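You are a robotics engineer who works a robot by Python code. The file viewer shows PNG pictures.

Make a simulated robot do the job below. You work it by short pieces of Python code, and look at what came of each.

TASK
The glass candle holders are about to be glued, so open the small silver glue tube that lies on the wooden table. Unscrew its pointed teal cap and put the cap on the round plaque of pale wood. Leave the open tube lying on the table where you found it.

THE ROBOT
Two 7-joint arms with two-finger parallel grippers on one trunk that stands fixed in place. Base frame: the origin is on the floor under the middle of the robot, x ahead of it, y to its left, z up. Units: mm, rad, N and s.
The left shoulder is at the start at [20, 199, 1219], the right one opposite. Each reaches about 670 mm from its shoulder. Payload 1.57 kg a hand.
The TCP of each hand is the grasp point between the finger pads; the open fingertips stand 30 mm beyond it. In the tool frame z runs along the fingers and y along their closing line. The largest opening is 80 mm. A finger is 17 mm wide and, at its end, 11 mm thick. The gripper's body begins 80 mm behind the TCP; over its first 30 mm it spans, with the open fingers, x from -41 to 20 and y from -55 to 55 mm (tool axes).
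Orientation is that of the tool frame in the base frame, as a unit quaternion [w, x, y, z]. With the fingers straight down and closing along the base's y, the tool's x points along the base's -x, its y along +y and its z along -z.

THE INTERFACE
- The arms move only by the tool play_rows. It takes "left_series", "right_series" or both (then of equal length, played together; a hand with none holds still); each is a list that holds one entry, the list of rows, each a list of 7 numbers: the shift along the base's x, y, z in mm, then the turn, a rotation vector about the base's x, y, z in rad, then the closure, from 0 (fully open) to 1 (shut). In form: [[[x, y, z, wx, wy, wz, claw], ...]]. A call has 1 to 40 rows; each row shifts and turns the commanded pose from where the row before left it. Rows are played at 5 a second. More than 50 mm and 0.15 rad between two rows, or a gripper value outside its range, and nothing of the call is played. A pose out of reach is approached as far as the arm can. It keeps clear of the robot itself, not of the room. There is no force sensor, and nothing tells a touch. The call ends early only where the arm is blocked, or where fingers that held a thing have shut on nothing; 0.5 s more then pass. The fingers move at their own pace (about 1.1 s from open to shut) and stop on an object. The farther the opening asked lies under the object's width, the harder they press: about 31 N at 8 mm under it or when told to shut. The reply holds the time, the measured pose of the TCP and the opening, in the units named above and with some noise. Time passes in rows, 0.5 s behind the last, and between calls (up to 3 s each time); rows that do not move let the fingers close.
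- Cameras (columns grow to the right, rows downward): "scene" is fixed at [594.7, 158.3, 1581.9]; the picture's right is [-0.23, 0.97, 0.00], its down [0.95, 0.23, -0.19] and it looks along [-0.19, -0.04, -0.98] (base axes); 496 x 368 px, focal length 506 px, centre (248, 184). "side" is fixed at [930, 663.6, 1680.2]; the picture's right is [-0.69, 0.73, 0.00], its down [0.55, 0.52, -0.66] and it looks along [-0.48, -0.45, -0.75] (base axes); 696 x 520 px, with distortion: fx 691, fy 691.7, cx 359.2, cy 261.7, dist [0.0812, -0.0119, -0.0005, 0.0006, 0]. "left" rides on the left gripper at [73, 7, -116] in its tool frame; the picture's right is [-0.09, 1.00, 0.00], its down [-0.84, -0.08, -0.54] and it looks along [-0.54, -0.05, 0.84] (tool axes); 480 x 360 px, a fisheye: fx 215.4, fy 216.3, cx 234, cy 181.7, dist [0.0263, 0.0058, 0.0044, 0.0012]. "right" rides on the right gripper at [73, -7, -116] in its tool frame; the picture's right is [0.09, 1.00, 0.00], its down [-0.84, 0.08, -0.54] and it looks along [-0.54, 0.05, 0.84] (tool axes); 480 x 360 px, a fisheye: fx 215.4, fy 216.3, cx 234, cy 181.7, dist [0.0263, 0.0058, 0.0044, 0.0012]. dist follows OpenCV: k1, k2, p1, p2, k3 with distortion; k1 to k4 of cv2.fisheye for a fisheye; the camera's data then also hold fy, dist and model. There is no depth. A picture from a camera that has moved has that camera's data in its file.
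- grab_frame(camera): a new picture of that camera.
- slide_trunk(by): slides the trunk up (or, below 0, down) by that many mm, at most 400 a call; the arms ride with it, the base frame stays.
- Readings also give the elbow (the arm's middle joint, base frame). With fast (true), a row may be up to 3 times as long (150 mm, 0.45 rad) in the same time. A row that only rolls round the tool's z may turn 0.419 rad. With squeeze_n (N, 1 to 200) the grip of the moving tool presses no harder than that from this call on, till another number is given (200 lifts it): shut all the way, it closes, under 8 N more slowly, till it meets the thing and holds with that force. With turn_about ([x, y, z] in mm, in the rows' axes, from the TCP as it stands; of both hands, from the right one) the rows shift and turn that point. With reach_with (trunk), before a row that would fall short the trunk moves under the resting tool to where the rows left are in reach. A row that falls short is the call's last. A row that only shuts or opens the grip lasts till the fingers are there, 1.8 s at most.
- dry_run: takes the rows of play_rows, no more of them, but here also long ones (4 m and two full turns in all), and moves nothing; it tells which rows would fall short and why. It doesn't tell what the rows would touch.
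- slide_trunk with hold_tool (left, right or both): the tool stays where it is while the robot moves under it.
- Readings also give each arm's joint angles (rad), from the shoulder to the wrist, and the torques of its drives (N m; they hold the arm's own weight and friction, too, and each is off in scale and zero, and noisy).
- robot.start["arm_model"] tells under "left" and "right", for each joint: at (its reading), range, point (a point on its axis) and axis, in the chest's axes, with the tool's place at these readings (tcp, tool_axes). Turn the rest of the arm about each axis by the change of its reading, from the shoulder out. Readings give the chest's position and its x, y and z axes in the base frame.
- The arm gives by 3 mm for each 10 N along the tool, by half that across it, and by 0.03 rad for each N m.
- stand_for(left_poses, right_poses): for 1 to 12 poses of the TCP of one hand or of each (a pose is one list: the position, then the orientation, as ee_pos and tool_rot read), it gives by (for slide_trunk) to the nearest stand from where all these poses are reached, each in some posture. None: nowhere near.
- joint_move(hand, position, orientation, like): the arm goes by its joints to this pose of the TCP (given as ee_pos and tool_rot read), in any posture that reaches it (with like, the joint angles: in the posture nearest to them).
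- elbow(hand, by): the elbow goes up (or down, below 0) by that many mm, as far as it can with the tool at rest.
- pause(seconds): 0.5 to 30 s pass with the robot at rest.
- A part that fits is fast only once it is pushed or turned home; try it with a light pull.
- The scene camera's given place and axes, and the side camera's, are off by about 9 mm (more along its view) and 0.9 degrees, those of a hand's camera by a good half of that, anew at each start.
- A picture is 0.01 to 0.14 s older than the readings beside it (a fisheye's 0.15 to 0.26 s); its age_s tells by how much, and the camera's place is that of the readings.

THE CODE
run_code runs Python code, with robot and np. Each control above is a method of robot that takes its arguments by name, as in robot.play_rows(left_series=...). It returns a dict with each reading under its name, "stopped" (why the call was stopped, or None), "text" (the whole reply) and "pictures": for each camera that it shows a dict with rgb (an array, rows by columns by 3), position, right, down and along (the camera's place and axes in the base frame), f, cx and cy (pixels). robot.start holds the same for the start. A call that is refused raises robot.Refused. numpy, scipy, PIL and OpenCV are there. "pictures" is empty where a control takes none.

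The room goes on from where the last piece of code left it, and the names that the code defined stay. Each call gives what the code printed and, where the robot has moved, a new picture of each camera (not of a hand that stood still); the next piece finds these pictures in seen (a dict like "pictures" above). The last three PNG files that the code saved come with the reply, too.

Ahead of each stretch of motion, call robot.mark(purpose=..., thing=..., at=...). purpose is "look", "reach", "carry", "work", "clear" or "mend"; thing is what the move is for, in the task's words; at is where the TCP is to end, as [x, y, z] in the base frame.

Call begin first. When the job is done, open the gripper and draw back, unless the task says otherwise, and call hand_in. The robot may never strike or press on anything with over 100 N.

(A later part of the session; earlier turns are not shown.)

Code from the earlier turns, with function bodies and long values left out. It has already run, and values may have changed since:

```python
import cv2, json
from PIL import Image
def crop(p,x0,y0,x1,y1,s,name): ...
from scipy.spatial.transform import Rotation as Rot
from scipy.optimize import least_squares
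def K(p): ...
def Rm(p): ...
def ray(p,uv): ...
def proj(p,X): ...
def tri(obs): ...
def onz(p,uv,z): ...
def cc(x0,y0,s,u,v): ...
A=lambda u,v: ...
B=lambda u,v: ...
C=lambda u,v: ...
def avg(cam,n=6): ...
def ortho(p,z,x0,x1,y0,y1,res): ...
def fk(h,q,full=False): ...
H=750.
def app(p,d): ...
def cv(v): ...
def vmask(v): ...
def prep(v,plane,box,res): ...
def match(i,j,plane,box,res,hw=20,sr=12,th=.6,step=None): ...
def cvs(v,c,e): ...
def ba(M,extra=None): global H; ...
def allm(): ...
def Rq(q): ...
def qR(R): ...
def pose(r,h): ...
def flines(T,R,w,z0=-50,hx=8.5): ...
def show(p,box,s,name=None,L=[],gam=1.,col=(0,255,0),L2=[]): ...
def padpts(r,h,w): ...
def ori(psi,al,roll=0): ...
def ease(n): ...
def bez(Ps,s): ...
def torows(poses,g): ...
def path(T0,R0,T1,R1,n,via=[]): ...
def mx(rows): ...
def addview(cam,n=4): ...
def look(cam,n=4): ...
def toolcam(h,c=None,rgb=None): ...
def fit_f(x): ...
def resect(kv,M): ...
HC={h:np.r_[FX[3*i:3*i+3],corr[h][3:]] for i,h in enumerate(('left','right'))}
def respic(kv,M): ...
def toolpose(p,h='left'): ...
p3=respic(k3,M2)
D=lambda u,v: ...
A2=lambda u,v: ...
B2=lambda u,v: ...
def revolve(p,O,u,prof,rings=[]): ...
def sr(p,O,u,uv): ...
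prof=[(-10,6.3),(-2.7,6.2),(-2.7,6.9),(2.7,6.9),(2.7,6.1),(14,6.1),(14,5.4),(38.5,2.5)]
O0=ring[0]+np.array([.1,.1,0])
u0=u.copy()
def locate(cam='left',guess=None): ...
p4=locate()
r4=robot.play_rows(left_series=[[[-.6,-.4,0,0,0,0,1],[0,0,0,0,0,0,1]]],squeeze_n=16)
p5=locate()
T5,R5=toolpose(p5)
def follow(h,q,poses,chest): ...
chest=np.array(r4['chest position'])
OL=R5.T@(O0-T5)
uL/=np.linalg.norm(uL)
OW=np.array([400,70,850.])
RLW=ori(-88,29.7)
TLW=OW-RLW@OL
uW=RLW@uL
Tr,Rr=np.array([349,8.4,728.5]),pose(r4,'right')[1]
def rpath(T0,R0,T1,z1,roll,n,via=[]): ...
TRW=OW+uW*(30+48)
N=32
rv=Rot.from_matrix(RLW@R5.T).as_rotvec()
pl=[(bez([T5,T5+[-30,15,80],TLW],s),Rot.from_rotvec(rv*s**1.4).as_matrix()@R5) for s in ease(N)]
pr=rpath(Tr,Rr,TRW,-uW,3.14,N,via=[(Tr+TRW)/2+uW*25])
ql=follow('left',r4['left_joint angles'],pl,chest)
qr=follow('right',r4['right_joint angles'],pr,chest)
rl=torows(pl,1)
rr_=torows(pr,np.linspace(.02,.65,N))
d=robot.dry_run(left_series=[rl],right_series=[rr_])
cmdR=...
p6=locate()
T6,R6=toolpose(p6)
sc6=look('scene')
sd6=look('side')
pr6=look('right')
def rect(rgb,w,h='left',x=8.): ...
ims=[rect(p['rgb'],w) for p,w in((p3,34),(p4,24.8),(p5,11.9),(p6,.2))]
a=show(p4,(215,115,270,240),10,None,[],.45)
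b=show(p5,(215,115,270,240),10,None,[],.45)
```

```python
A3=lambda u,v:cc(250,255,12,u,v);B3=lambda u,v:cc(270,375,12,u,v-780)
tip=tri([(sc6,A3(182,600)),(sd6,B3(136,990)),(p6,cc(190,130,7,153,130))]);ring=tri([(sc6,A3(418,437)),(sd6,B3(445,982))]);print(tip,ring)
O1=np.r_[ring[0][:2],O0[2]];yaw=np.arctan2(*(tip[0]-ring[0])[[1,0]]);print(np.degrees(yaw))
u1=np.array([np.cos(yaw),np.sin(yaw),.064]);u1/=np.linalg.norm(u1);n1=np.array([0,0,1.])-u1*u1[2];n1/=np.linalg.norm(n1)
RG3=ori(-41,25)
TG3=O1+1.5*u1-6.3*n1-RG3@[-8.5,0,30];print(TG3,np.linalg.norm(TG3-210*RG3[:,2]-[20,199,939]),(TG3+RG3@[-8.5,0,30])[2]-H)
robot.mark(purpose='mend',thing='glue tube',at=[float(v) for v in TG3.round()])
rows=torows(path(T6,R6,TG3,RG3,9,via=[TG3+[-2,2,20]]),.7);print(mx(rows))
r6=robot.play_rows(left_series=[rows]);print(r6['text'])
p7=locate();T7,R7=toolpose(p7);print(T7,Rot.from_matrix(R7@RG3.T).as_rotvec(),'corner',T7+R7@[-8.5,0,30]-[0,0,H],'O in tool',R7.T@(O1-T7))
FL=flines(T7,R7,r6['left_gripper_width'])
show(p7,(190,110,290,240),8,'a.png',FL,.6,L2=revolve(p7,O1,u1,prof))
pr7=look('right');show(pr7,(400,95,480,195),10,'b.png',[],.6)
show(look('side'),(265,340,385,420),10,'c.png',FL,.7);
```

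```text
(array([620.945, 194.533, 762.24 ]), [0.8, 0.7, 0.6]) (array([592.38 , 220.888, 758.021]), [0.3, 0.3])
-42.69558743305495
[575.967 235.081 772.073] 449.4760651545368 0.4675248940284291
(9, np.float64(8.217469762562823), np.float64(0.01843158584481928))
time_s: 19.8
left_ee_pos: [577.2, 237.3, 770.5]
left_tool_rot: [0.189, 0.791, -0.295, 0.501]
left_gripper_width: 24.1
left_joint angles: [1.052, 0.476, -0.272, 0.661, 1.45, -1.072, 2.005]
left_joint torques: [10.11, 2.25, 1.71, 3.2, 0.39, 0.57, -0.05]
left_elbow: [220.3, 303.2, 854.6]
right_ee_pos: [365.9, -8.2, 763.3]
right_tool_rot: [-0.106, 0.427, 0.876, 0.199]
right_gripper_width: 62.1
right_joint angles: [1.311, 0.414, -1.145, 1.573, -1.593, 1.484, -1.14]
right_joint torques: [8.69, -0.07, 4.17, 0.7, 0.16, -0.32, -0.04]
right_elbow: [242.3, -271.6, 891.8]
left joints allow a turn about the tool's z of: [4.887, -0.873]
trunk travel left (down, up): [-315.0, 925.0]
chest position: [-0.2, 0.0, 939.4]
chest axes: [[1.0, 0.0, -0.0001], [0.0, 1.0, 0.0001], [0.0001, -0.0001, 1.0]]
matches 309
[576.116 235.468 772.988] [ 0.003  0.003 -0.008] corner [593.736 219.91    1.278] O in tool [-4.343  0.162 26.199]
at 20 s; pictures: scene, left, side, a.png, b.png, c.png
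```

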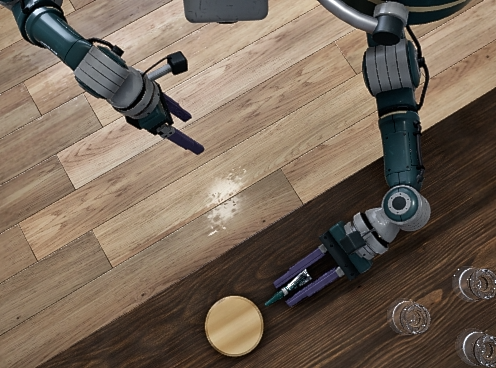

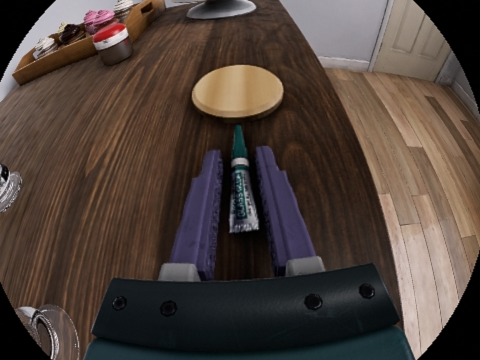

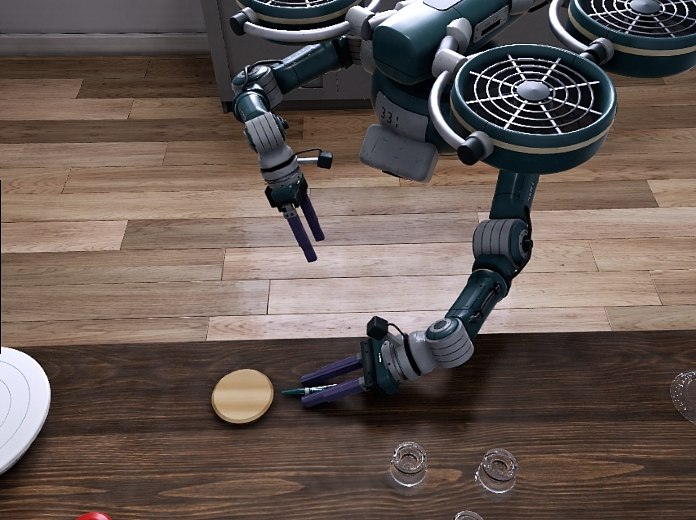

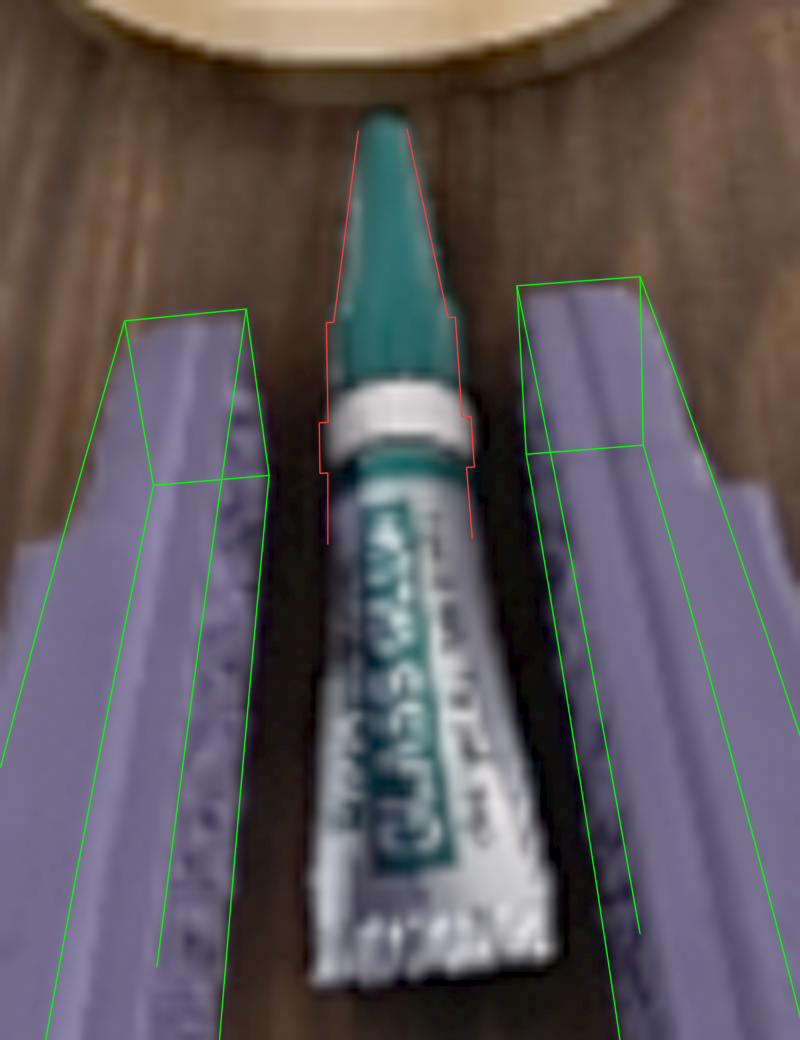

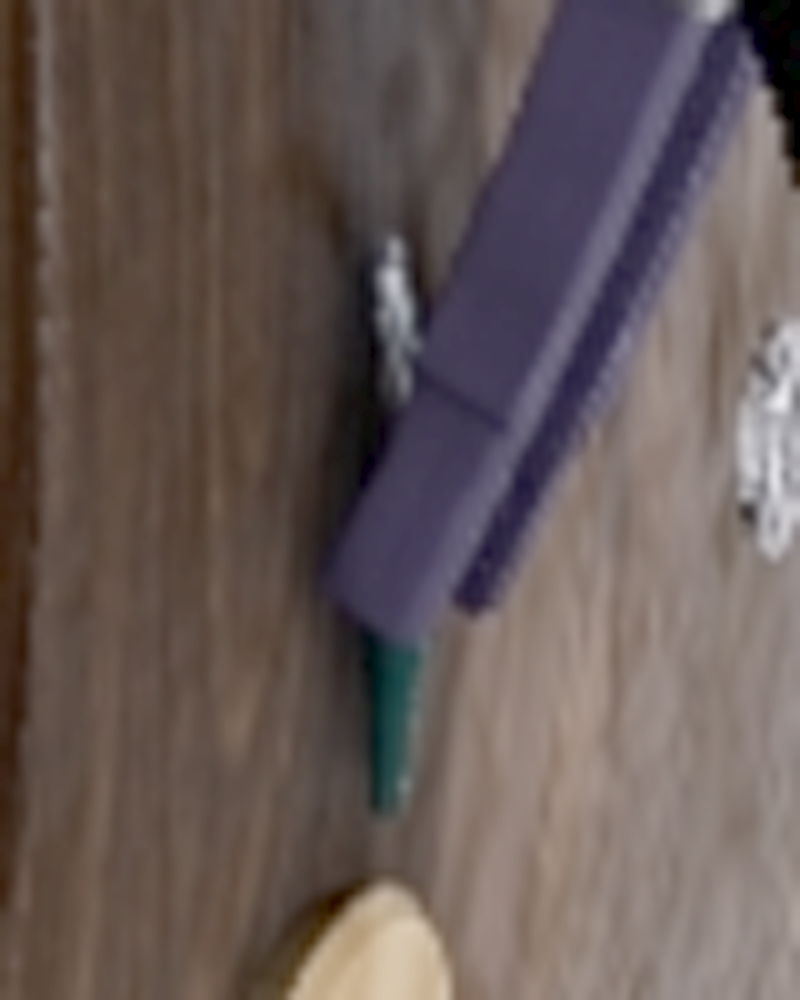

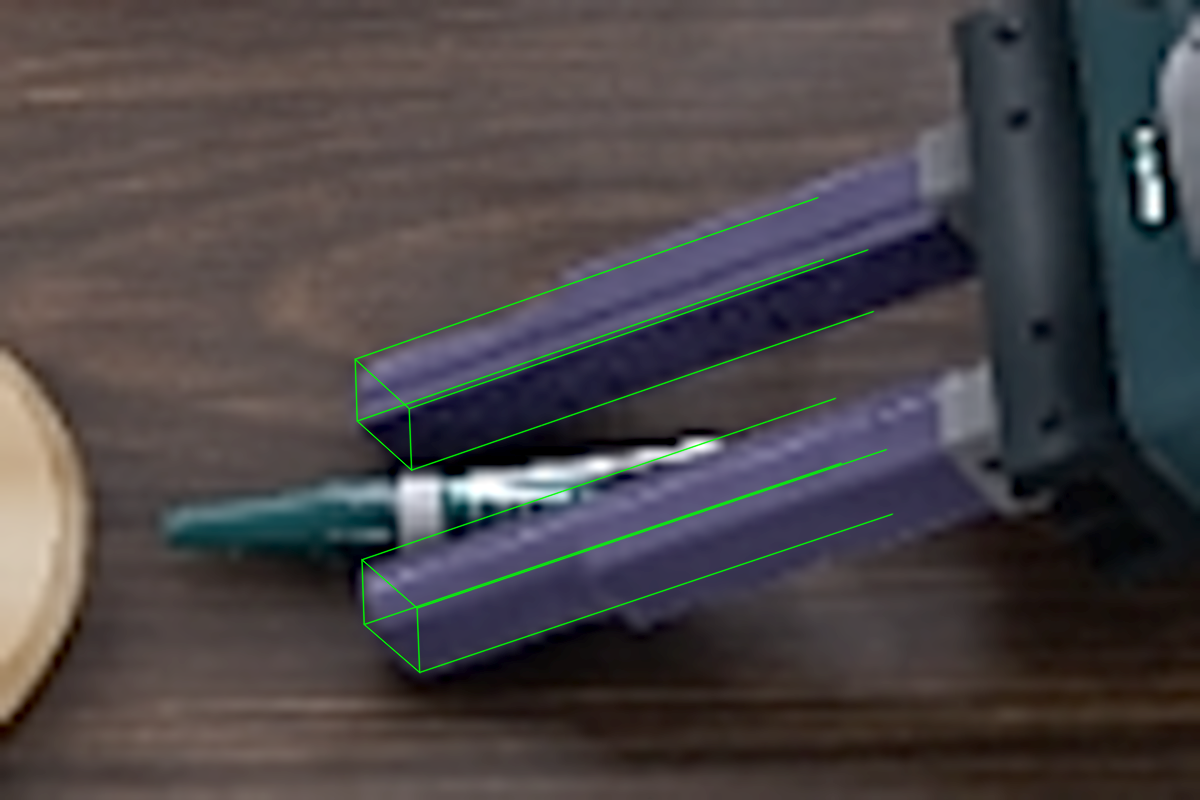

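```python
r7=robot.play_rows(left_series=[[[-.2,-.2,-1.1,0,0,0,1],[0,0,0,0,0,0,1]]],squeeze_n=8);print(r7['text'])
p8=locate();T8,R8=toolpose(p8);print(T8,'corner',T8+R8@[-8.5,0,30]-[0,0,H],'O in tool',R8.T@(O1-T8))
pr8=look('right')
Image.fromarray(np.hstack([show(p,(215,115,270,240),8,None,[],.45) for p in(p5,p7,p8)])).save('a.png')
Image.fromarray(np.hstack([show(p,(420,105,465,190),12,None,[],.6) for p in(pr7,pr8)])).save('b.png')
```

```text
time_s: 21.1
left_ee_pos: [576.6, 237.9, 771.2]
left_tool_rot: [0.187, 0.79, -0.292, 0.506]
left_gripper_width: 11.9
left_joint angles: [1.031, 0.48, -0.265, 0.689, 1.452, -1.061, 2.016]
left_joint torques: [8.15, 1.3, 1.25, 2.31, 0.09, 0.03, -0.08]
left_elbow: [216.1, 300.1, 852.3]
right_ee_pos: [366.5, -7.9, 763.4]
right_tool_rot: [-0.106, 0.427, 0.876, 0.199]
right_gripper_width: 62.1
right_joint angles: [1.309, 0.414, -1.145, 1.573, -1.593, 1.484, -1.14]
right_joint torques: [8.84, -0.15, 4.24, 0.51, 0.18, -0.29, -0.05]
right_elbow: [242.3, -271.6, 891.8]
left joints allow a turn about the tool's z of: [4.887, -0.873]
trunk travel left (down, up): [-315.0, 925.0]
chest position: [0.3, 0.3, 939.4]
chest axes: [[1.0, 0.0, 0.0004], [0.0, 1.0, 0.0004], [-0.0004, -0.0004, 1.0]]
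matches 312
[576.965 236.115 772.461] corner [594.802 220.699   0.831] O in tool [-4.047  1.435 25.76 ]
at 21 s; pictures: scene, left, side, a.png, b.png
```

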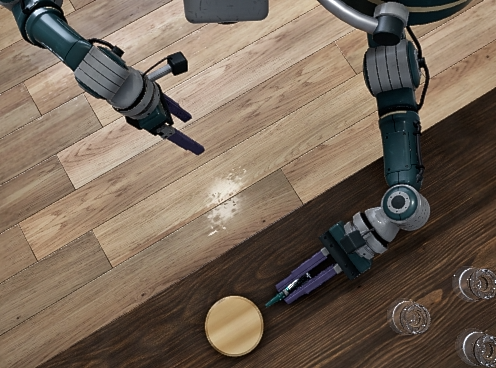

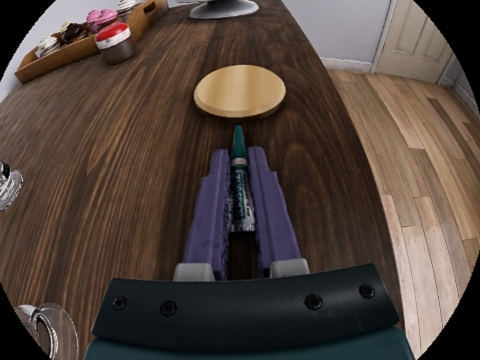

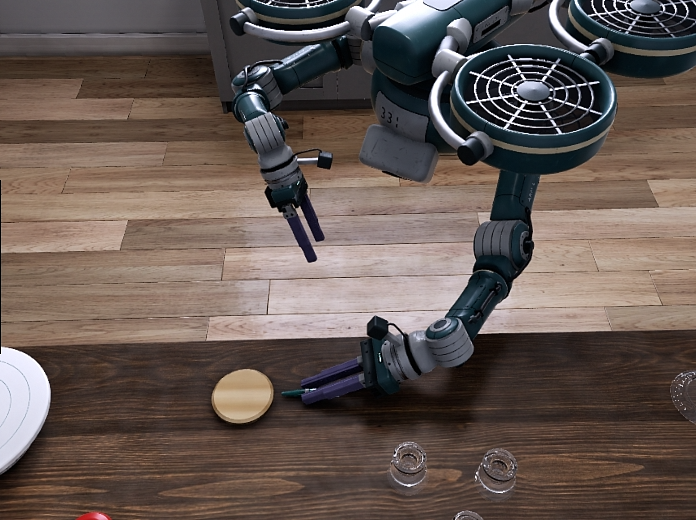

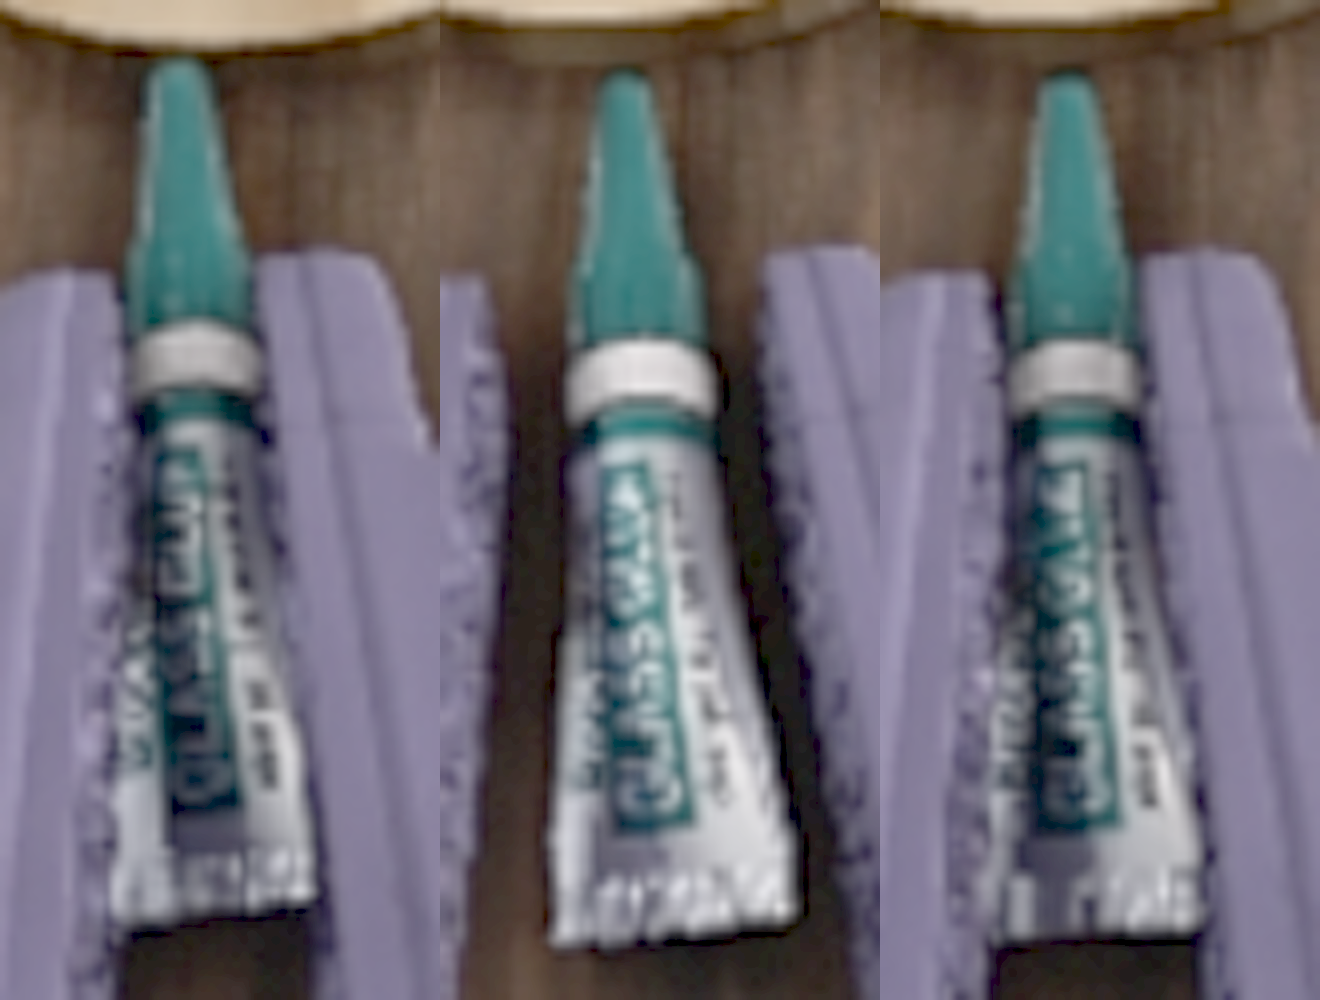

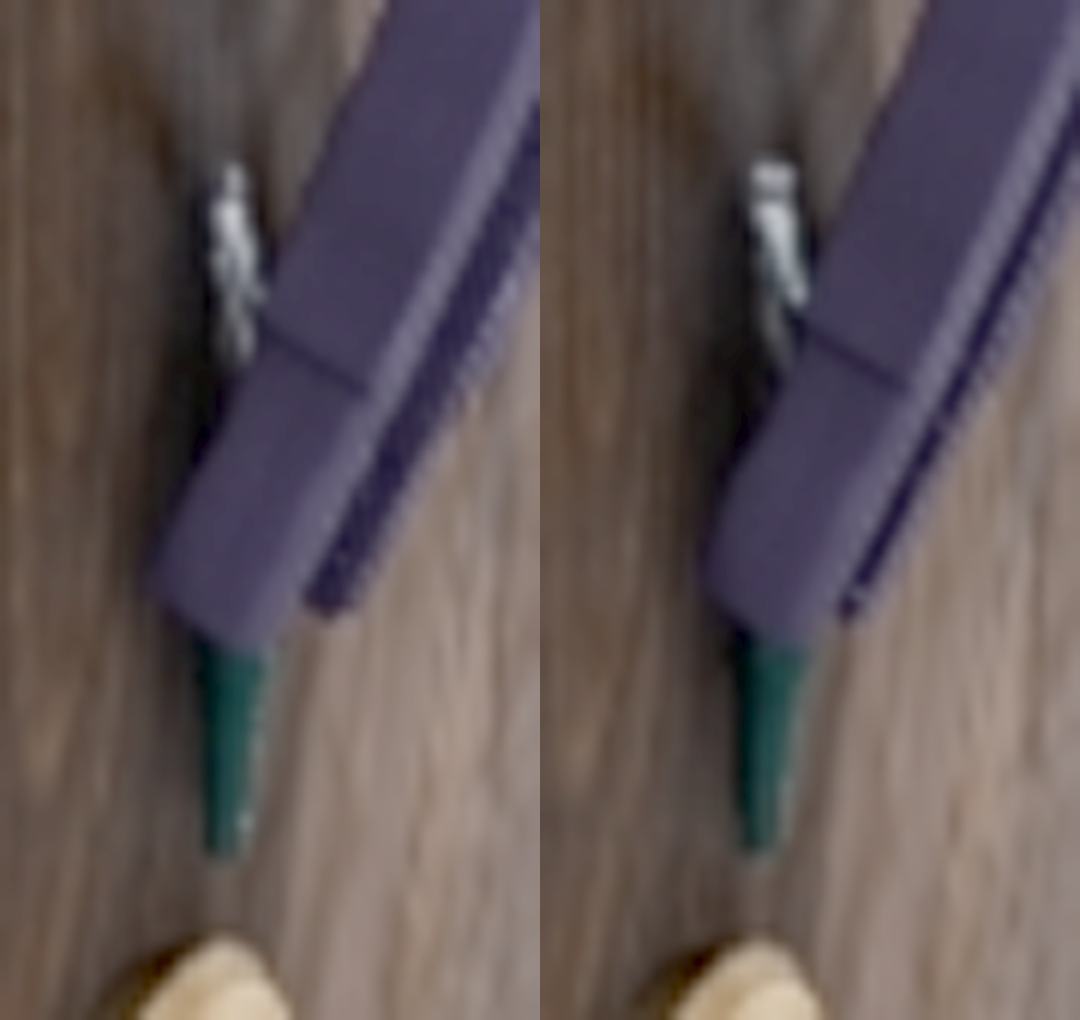

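```python
robot.mark(purpose='carry',thing='glue tube',at=[float(v) for v in TLW.round()])
r8=robot.play_rows(left_series=[[[0,0,2,0,0,0,1],[-1,.3,3,0,0,0,1],[-1.5,.5,3,0,0,0,1]]]);print(r8['text'])
p9=locate();T9,R9=toolpose(p9);print(T9)
pr9=look('right')
Image.fromarray(np.hstack([show(p,(215,115,270,240),8,None,[],.45) for p in(p8,r8['pictures']['left'],p9)])).save('a.png')
Image.fromarray(np.hstack([show(p,(420,105,465,190),12,None,[],.6) for p in(pr8,pr9)])).save('b.png')
```

```text
time_s: 22.0
left_ee_pos: [573.7, 238.2, 775.2]
left_tool_rot: [0.187, 0.791, -0.293, 0.503]
left_gripper_width: 11.9
left_joint angles: [1.016, 0.499, -0.269, 0.752, 1.442, -1.075, 2.066]
left_joint torques: [10.32, 2.57, 2.58, 2.99, 0.63, 0.45, -0.08]
left_elbow: [215.9, 306.0, 848.2]
right_ee_pos: [366.0, -8.3, 763.4]
right_tool_rot: [-0.106, 0.427, 0.876, 0.199]
right_gripper_width: 62.1
right_joint angles: [1.311, 0.414, -1.145, 1.573, -1.593, 1.484, -1.14]
right_joint torques: [8.53, -0.17, 4.16, 0.57, 0.14, -0.29, -0.04]
right_elbow: [242.3, -271.6, 891.8]
left joints allow a turn about the tool's z of: [5.061, -0.873]
trunk travel left (down, up): [-315.0, 925.0]
chest position: [-0.1, 0.0, 939.4]
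chest axes: [[1.0, 0.0, 0.0], [0.0, 1.0, 0.0001], [0.0, -0.0001, 1.0]]
matches 343
[573.953 235.457 777.045]
Traceback (most recent call last):
  File "code21", line 5, in <module>
    Image.fromarray(np.hstack([show(p,(215,115,270,240),8,None,[],.45) for p in(p8,r8['pictures']['left'],p9)])).save('a.png')
                                                                                   ~~~~~~~~~~~~~~^^^^^^^^
KeyError: 'left'
at 22 s; pictures: scene, left, side
```

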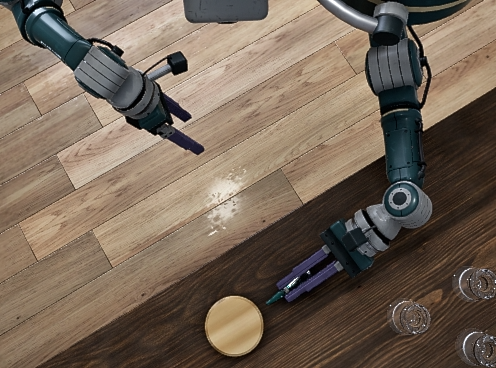

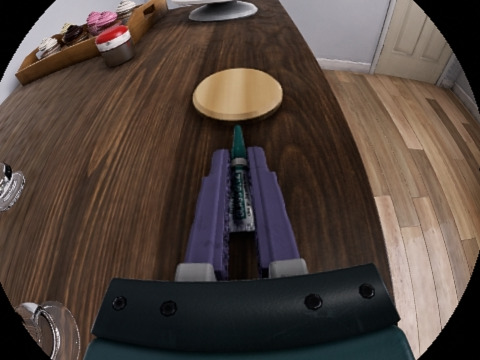

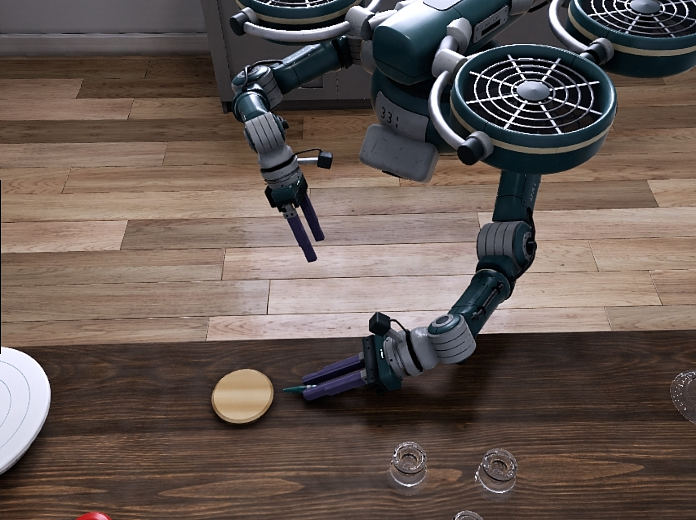

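```python
Image.fromarray(np.hstack([show(p,(215,115,270,240),8,None,[],.45) for p in(p8,p9)])).save('a.png')
Image.fromarray(np.hstack([show(p,(420,105,465,190),12,None,[],.6) for p in(pr8,pr9)])).save('b.png')
```

```text
at 22 s; pictures: a.png, b.png
```

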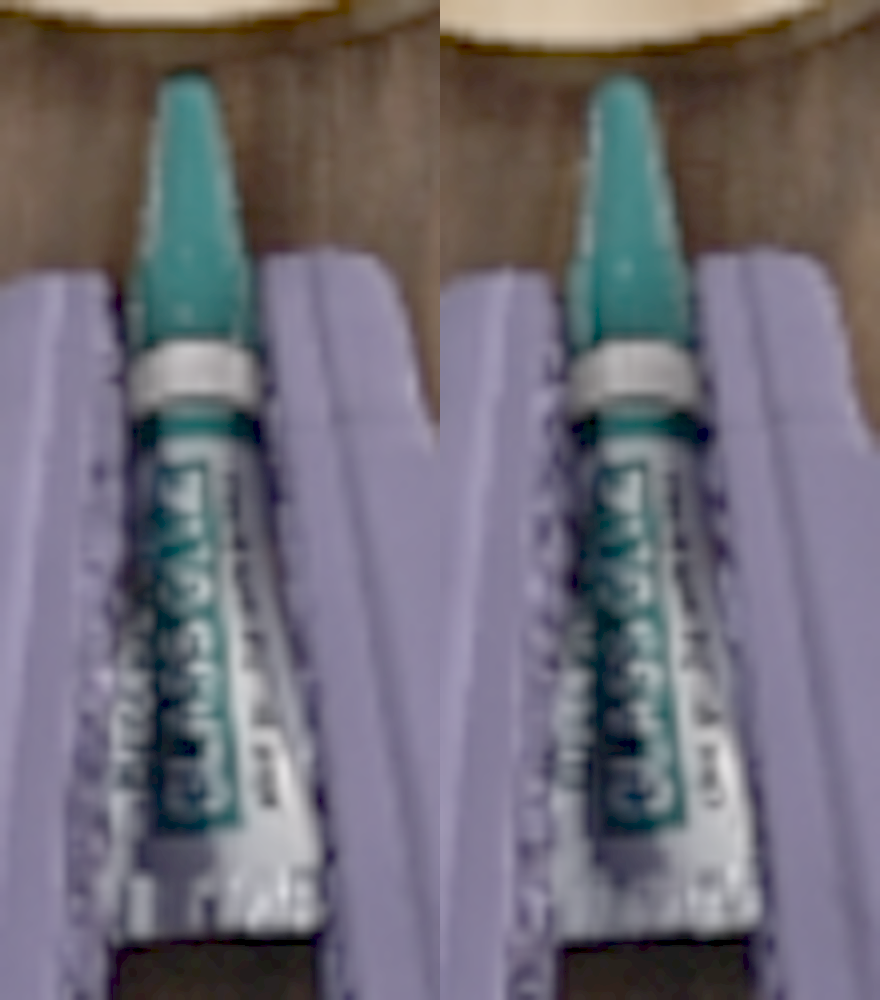

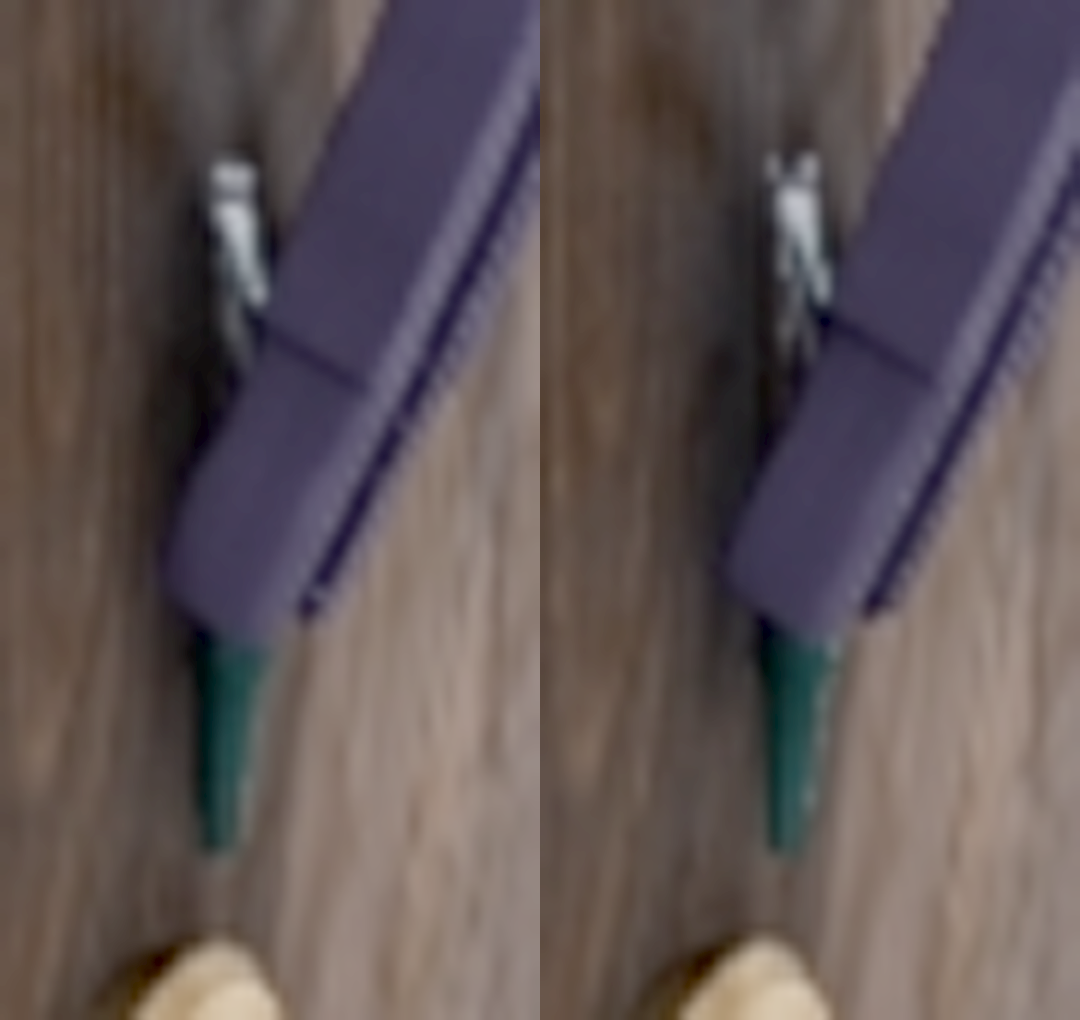

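```python
OL=R8.T@(O1-T8);OL[1]=0;uL=R8.T@u1;uL[1]=0;uL/=np.linalg.norm(uL);be=np.degrees(np.arctan2(uL[0],uL[2]));print(OL,be)
RLW=ori(-88,be);TLW=OW-RLW@OL;uW=RLW@uL;TRW=OW+uW*(30+48)
RRW=cmdR[1]
TLm=np.array([545,215,800.]);RLm=ori(-50,26)
pl=path(T9,R9,TLm,RLm,10,via=[T9+[-8,2,20]])
Tr,Rr=pose(r8,'right')
def rollto(R0,R1):
    Rs=rpath(np.zeros(3),R0,np.zeros(3),R1[:,2],0,2)[-1][1];return Rot.from_matrix(Rs.T@R1).as_rotvec()[2]
ro=rollto(Rr,RRW);print(ro)
mid=rpath(Tr,Rr,TRW,-uW,ro,2,via=[(Tr+TRW)/2+uW*15])[1]
pr=path(Tr,Rr,*mid,11);pl=path(T9,R9,TLm,RLm,11,via=[T9+[-8,2,20]])
rl=torows(pl,1);rr_=torows(pr,.65);print(mx(rl),mx(rr_))
r9=robot.play_rows(left_series=[rl],right_series=[rr_]);print(r9['text'])
p10=look('left')
Image.fromarray(np.hstack([show(p,(215,115,270,240),8,None,[],.45) for p in(p8,p9,p10)])).save('a.png')
```

```text
[-4.047  0.    25.76 ] 28.72365816707938
2.232529472754181
(11, np.float64(6.042455509624268), np.float64(0.019231119796416906)) (11, np.float64(5.765955064717121), np.float64(0.14923870499506056))
time_s: 24.4
left_ee_pos: [545.5, 217.2, 800.5]
left_tool_rot: [0.224, 0.771, -0.356, 0.478]
left_gripper_width: 11.9
left_joint angles: [1.007, 0.541, -0.272, 0.899, 1.48, -1.244, 2.114]
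left_joint torques: [10.02, 2.95, 2.79, 3.01, 0.68, 0.49, -0.03]
left_elbow: [209.2, 316.7, 849.7]
right_ee_pos: [384.3, -13.6, 806.4]
right_tool_rot: [-0.421, 0.74, 0.465, 0.241]
right_gripper_width: 27.9
right_joint angles: [1.093, 0.579, -0.904, 1.503, -1.237, 1.237, -0.408]
right_joint torques: [8.15, -0.04, 4.13, 1.04, 0.55, -0.42, -0.12]
right_elbow: [214.9, -315.1, 854.3]
left joints allow a turn about the tool's z of: [5.061, -0.873]
right joints allow a turn about the tool's z of: [3.665, -2.618]
trunk travel left (down, up): [-315.0, 925.0]
chest position: [-0.1, -0.1, 939.4]
chest axes: [[1.0, 0.0, 0.0], [0.0, 1.0, 0.0], [0.0, 0.0, 1.0]]
at 24 s; pictures: scene, right, left, side, a.png
```

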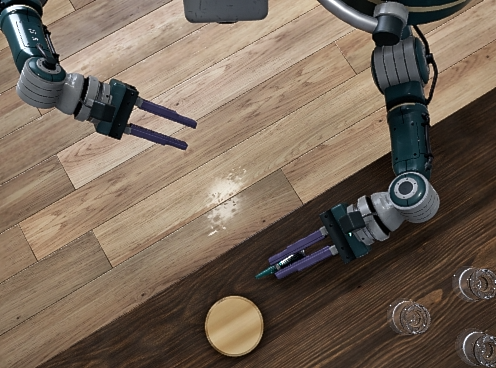

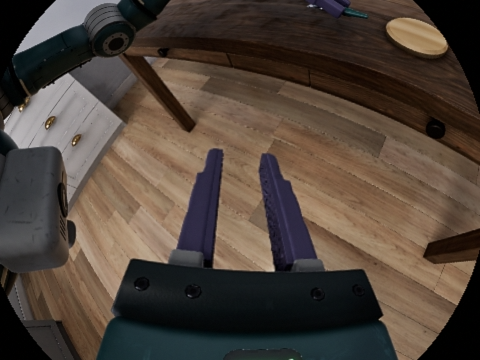

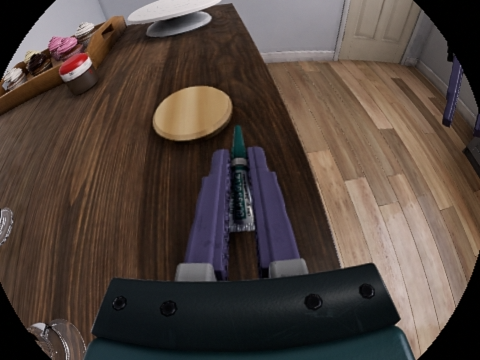

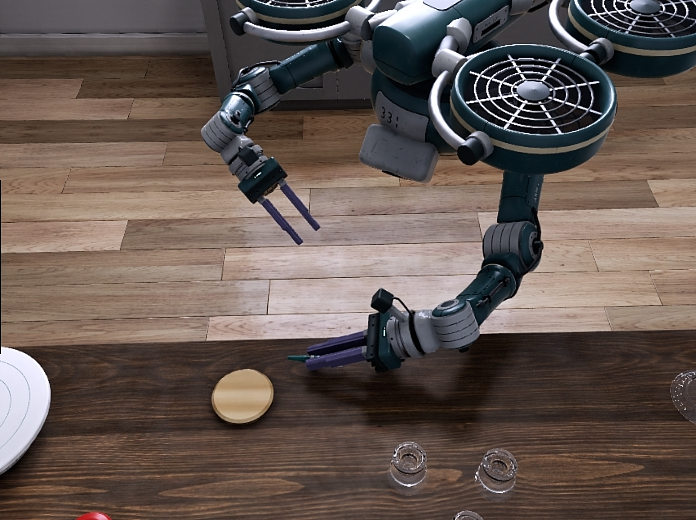

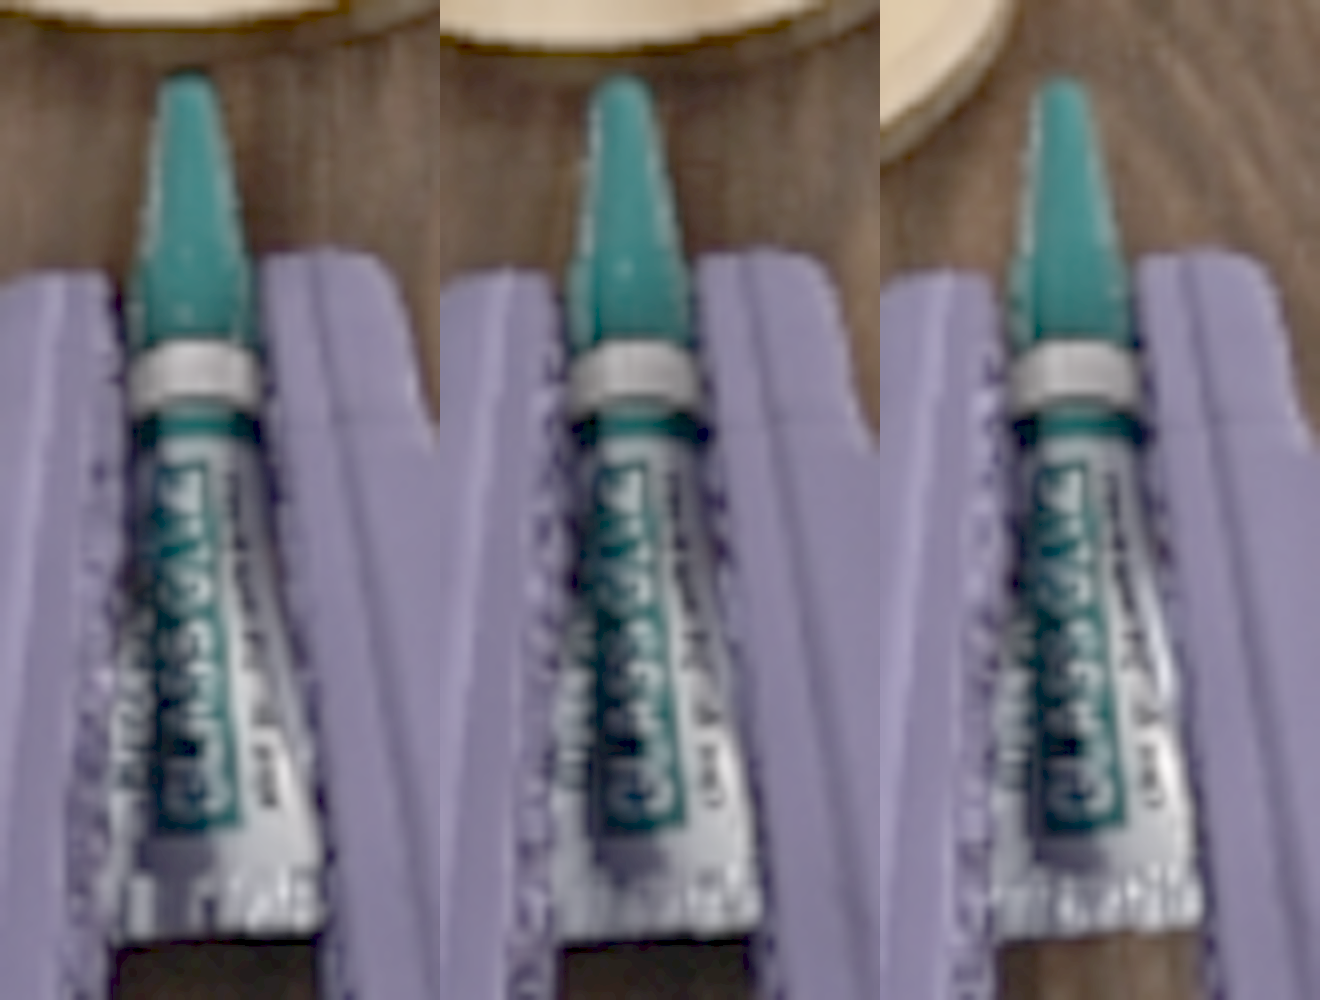

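```python
pl=path(TLm,RLm,TLW,RLW,14,via=[(TLm+TLW)/2+[-15,10,10]]);pr=path(*mid,TRW,RRW,14,via=[(mid[0]+TRW)/2+uW*10])
rl=torows(pl,1);rr_=torows(pr,.65);print(mx(rl),mx(rr_))
r10=robot.play_rows(left_series=[rl],right_series=[rr_]);print(r10['text'])
cmdL=pl[-1];cmdR=pr[-1]
p11=look('left');q11=look('right');sc11=look('scene');sd11=look('side')
TL,RL=pose(r10,'left');TR,RR=pose(r10,'right')
FL=flines(TL,RL,13)+flines(TR,RR,28.5)
Image.fromarray(np.hstack([show(p,(195,60,285,240),7,None,FL,.5,L2=revolve(p,TL+RL@OL,RL@uL,prof)) for p in(p11,q11)])).save('a.png')
def around(p,X,w,h):
    c=proj(p,X)[0].round().astype(int);return(c[0]-w,c[1]-h,c[0]+w,c[1]+h)
Image.fromarray(np.vstack([show(p,around(p,OW+20*uW,60,30),10,None,FL,.7,L2=revolve(p,TL+RL@OL,RL@uL,prof)) for p in(sc11,sd11)])).save('b.png')
```

```text
(14, np.float64(20.29608690651705), np.float64(0.06289252020058111)) (14, np.float64(4.8446394056792546), np.float64(0.11679879813707504))
time_s: 27.7
left_ee_pos: [397.2, 92.4, 866.7]
left_tool_rot: [0.354, 0.619, -0.597, 0.367]
left_gripper_width: 11.9
left_joint angles: [0.984, 0.513, -0.325, 1.44, 1.737, -1.667, 2.311]
left_joint torques: [9.68, 1.6, 3.28, 1.54, 0.51, 0.66, -0.11]
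left_elbow: [211.9, 308.3, 843.1]
right_ee_pos: [401.4, -7.9, 850.7]
right_tool_rot: [-0.706, 0.708, 0.0, -0.024]
right_gripper_width: 27.9
right_joint angles: [0.93, 0.517, -0.796, 1.288, -0.747, 1.127, 0.25]
right_joint torques: [9.13, 1.23, 3.73, 2.3, 0.68, -0.09, -0.06]
right_elbow: [203.1, -300.4, 821.0]
left joints allow a turn about the tool's z of: [5.236, -0.698]
right joints allow a turn about the tool's z of: [3.491, -3.491]
trunk travel left (down, up): [-315.0, 925.0]
chest position: [-0.2, -0.1, 939.4]
chest axes: [[1.0, 0.0, -0.0001], [0.0, 1.0, 0.0], [0.0001, 0.0, 1.0]]
at 28 s; pictures: scene, right, left, side, a.png, b.png
```

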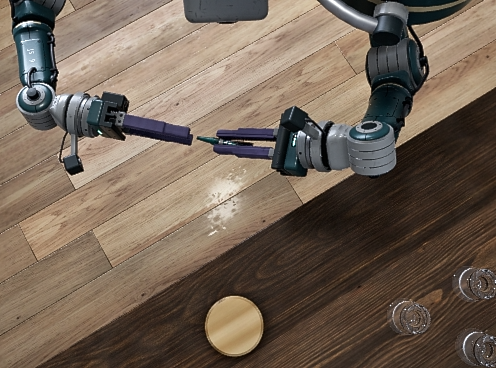

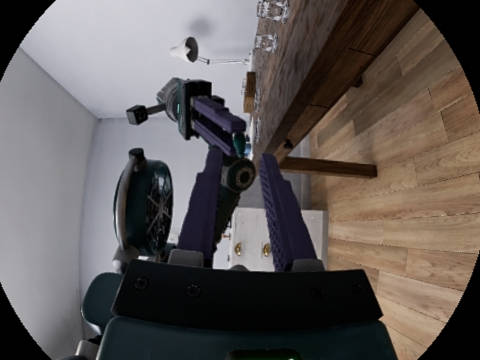

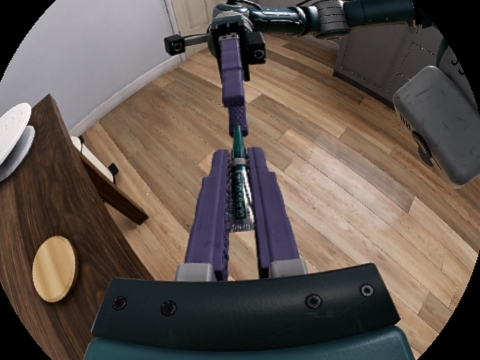

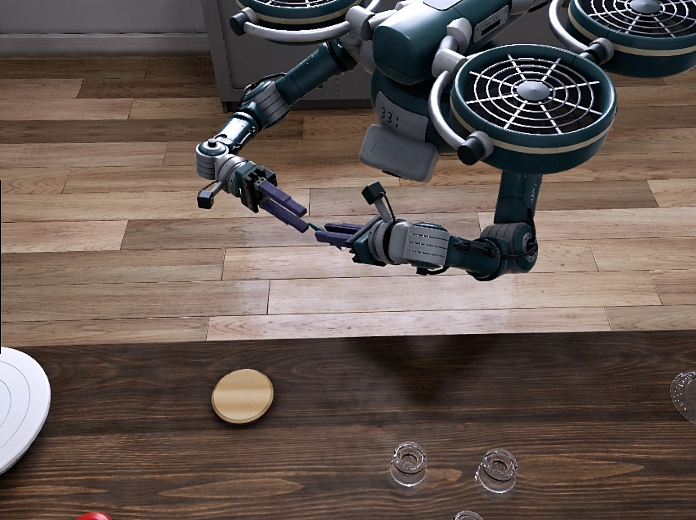

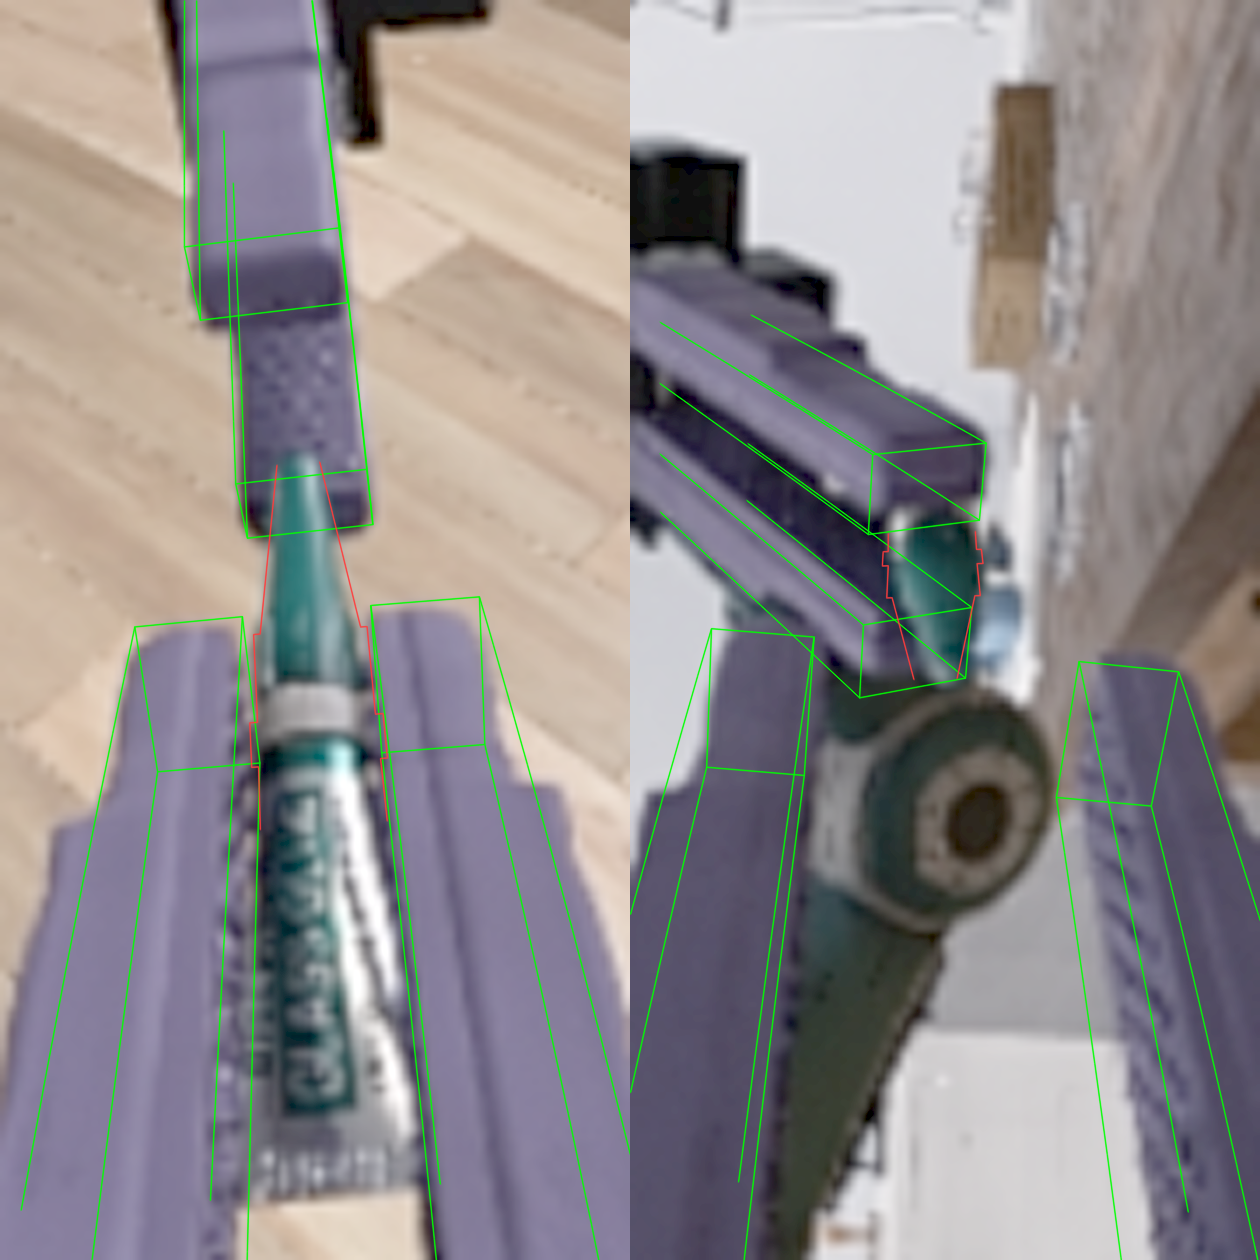

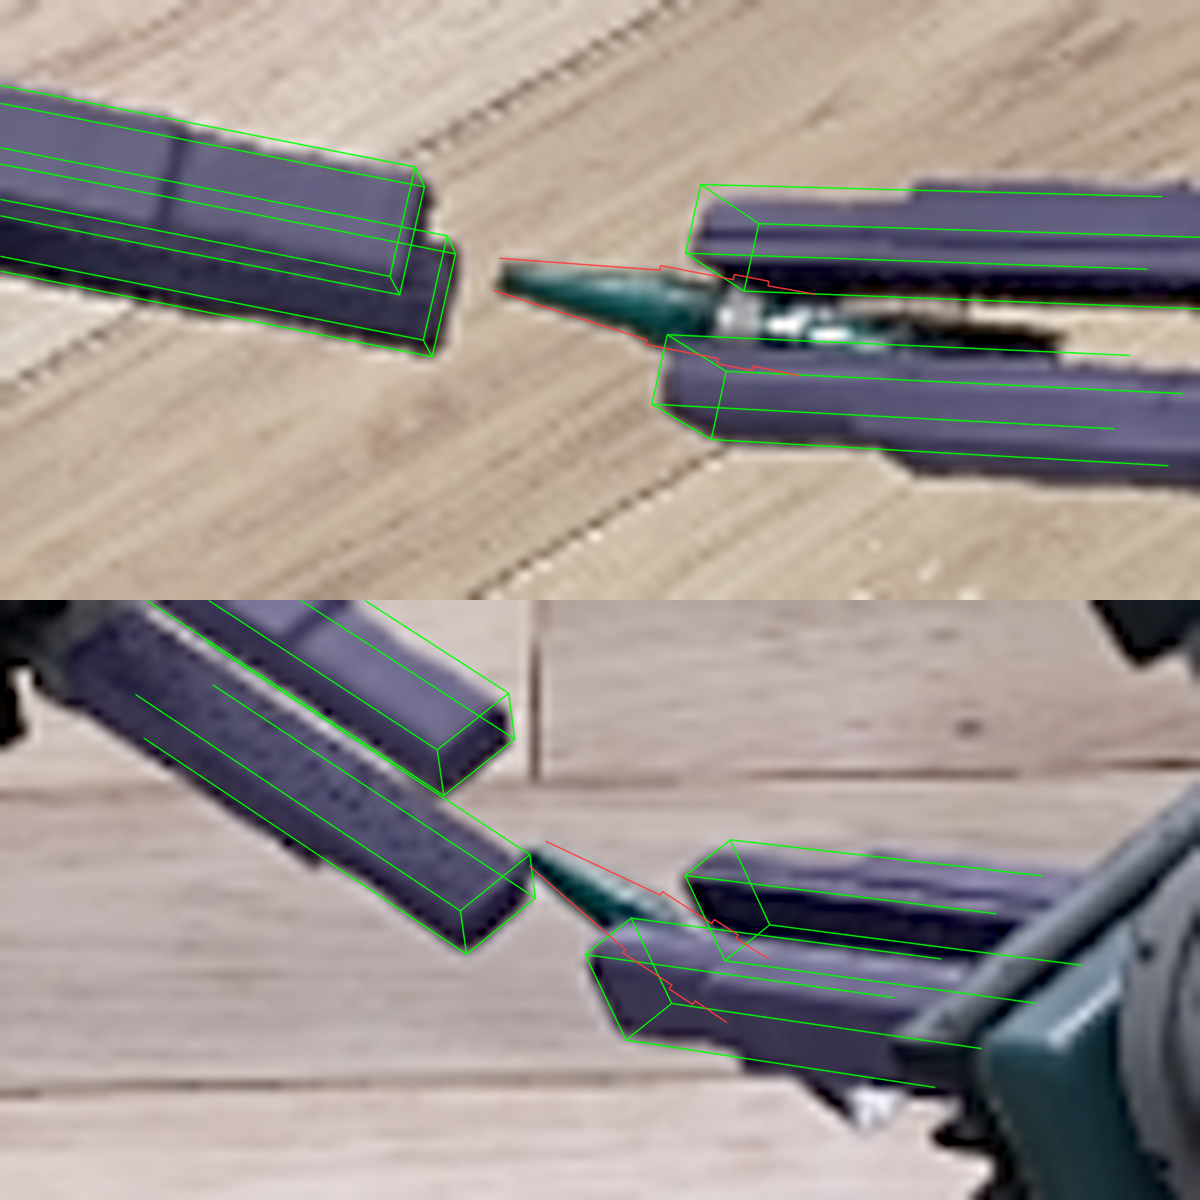

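```python
def wcam(h,T,R,rgb=None):
    p=toolcam(h,HC[h],rgb);q=dict(p);q['position']=T+R@p['position'];q['right'],q['down'],q['along']=(R@Rm(p)).T;return q
def vlines(T,R,w,z0=0):
    L=[]
    for s in(-1,1):
        c=[(-7.8,w/2+.5),(7.8,w/2+.5),(7.8,w/2+10.3),(-7.8,w/2+10.3)]
        L.append([T+R@[x,s*y,30] for x,y in c+c[:1]])
        for x,y in c: L.append([T+R@[x,s*y,z] for z in np.linspace(30,z0,4)])
    return L
def relfit(TL,RL,TR,RR,obsL,obsR):
    def f(d):
        o=[proj(wcam('left',TL,RL),TR+d+RR@X)[0]-uv for X,uv in obsL]+[proj(wcam('right',TR+d,RR),TL+RL@X)[0]-uv for X,uv in obsR]
        return np.concatenate(o)
    s=least_squares(f,np.zeros(3));print('d',s.x,'res',s.fun.round(1));return s.x
E=lambda u,v:cc(195,60,7,u%630,v)
d=relfit(TL,RL,TR,RR,[([0,-14.45,30],E(277,320)),([0,14.45,30],E(305,492))],[([7.8,-6.45,30],E(886,507)),([-7.8,-6.45,30],E(978,497)),([7.8,6.45,30],E(878,618)),(OL+39*uL,E(943,678))])
def both(pl_,pr_,TL,RL,TR,RR,wl,wr,bl,br,s,extra=None,name='a.png'):
    FL=vlines(TL,RL,wl)+vlines(TR,RR,wr);rows=[]
    cs=[wcam('left',TL,RL,pl_['rgb']),wcam('right',TR,RR,pr_['rgb'])]
    rows.append(np.hstack([show(c,b,s,None,[],.5) for c,b in zip(cs,(bl,br))]))
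    rows.append(np.hstack([show(c,b,s,None,FL,.5,L2=extra(c) if extra else []) for c,b in zip(cs,(bl,br))]))
    Image.fromarray(np.vstack(rows)).save(name)
tube=lambda c:revolve(c,TL+RL@OL,RL@uL,prof,[(-2.7,6.7),(2.7,6.7),(39,2.3)])
both(p11,q11,TL,RL,TR+d,RR,11.9,27.9,(205,90,270,170),(205,100,270,180),9,tube)
for s in(0,12,39): print(s,RR.T@(TL+RL@(OL+s*uL)-TR-d))
print('cmd',cmdR[1].T@(cmdL[0]+cmdL[1]@(OL+12*uL)-cmdR[0]),Rot.from_matrix(RR@cmdR[1].T).as_rotvec(),Rot.from_matrix(RL@cmdL[1].T).as_rotvec())
show(q11,(220,115,265,165),22,'b.png',[],.45);
```

```text
d [-0.836  2.294 -0.323] res [-0.3  0.8 -0.5  0.1 -0.6  1.5  0.9  1.1 -0.2 -1.4  0.5 -2. ]
0 [-0.008 -0.588 77.403]
12 [ 0.018 -0.573 65.403]
39 [ 0.078 -0.539 38.403]
cmd [ 0.001  0.019 66.   ] [-0.003  0.001 -0.001] [-0.001  0.     0.001]
at 28 s; pictures: a.png, b.png
```

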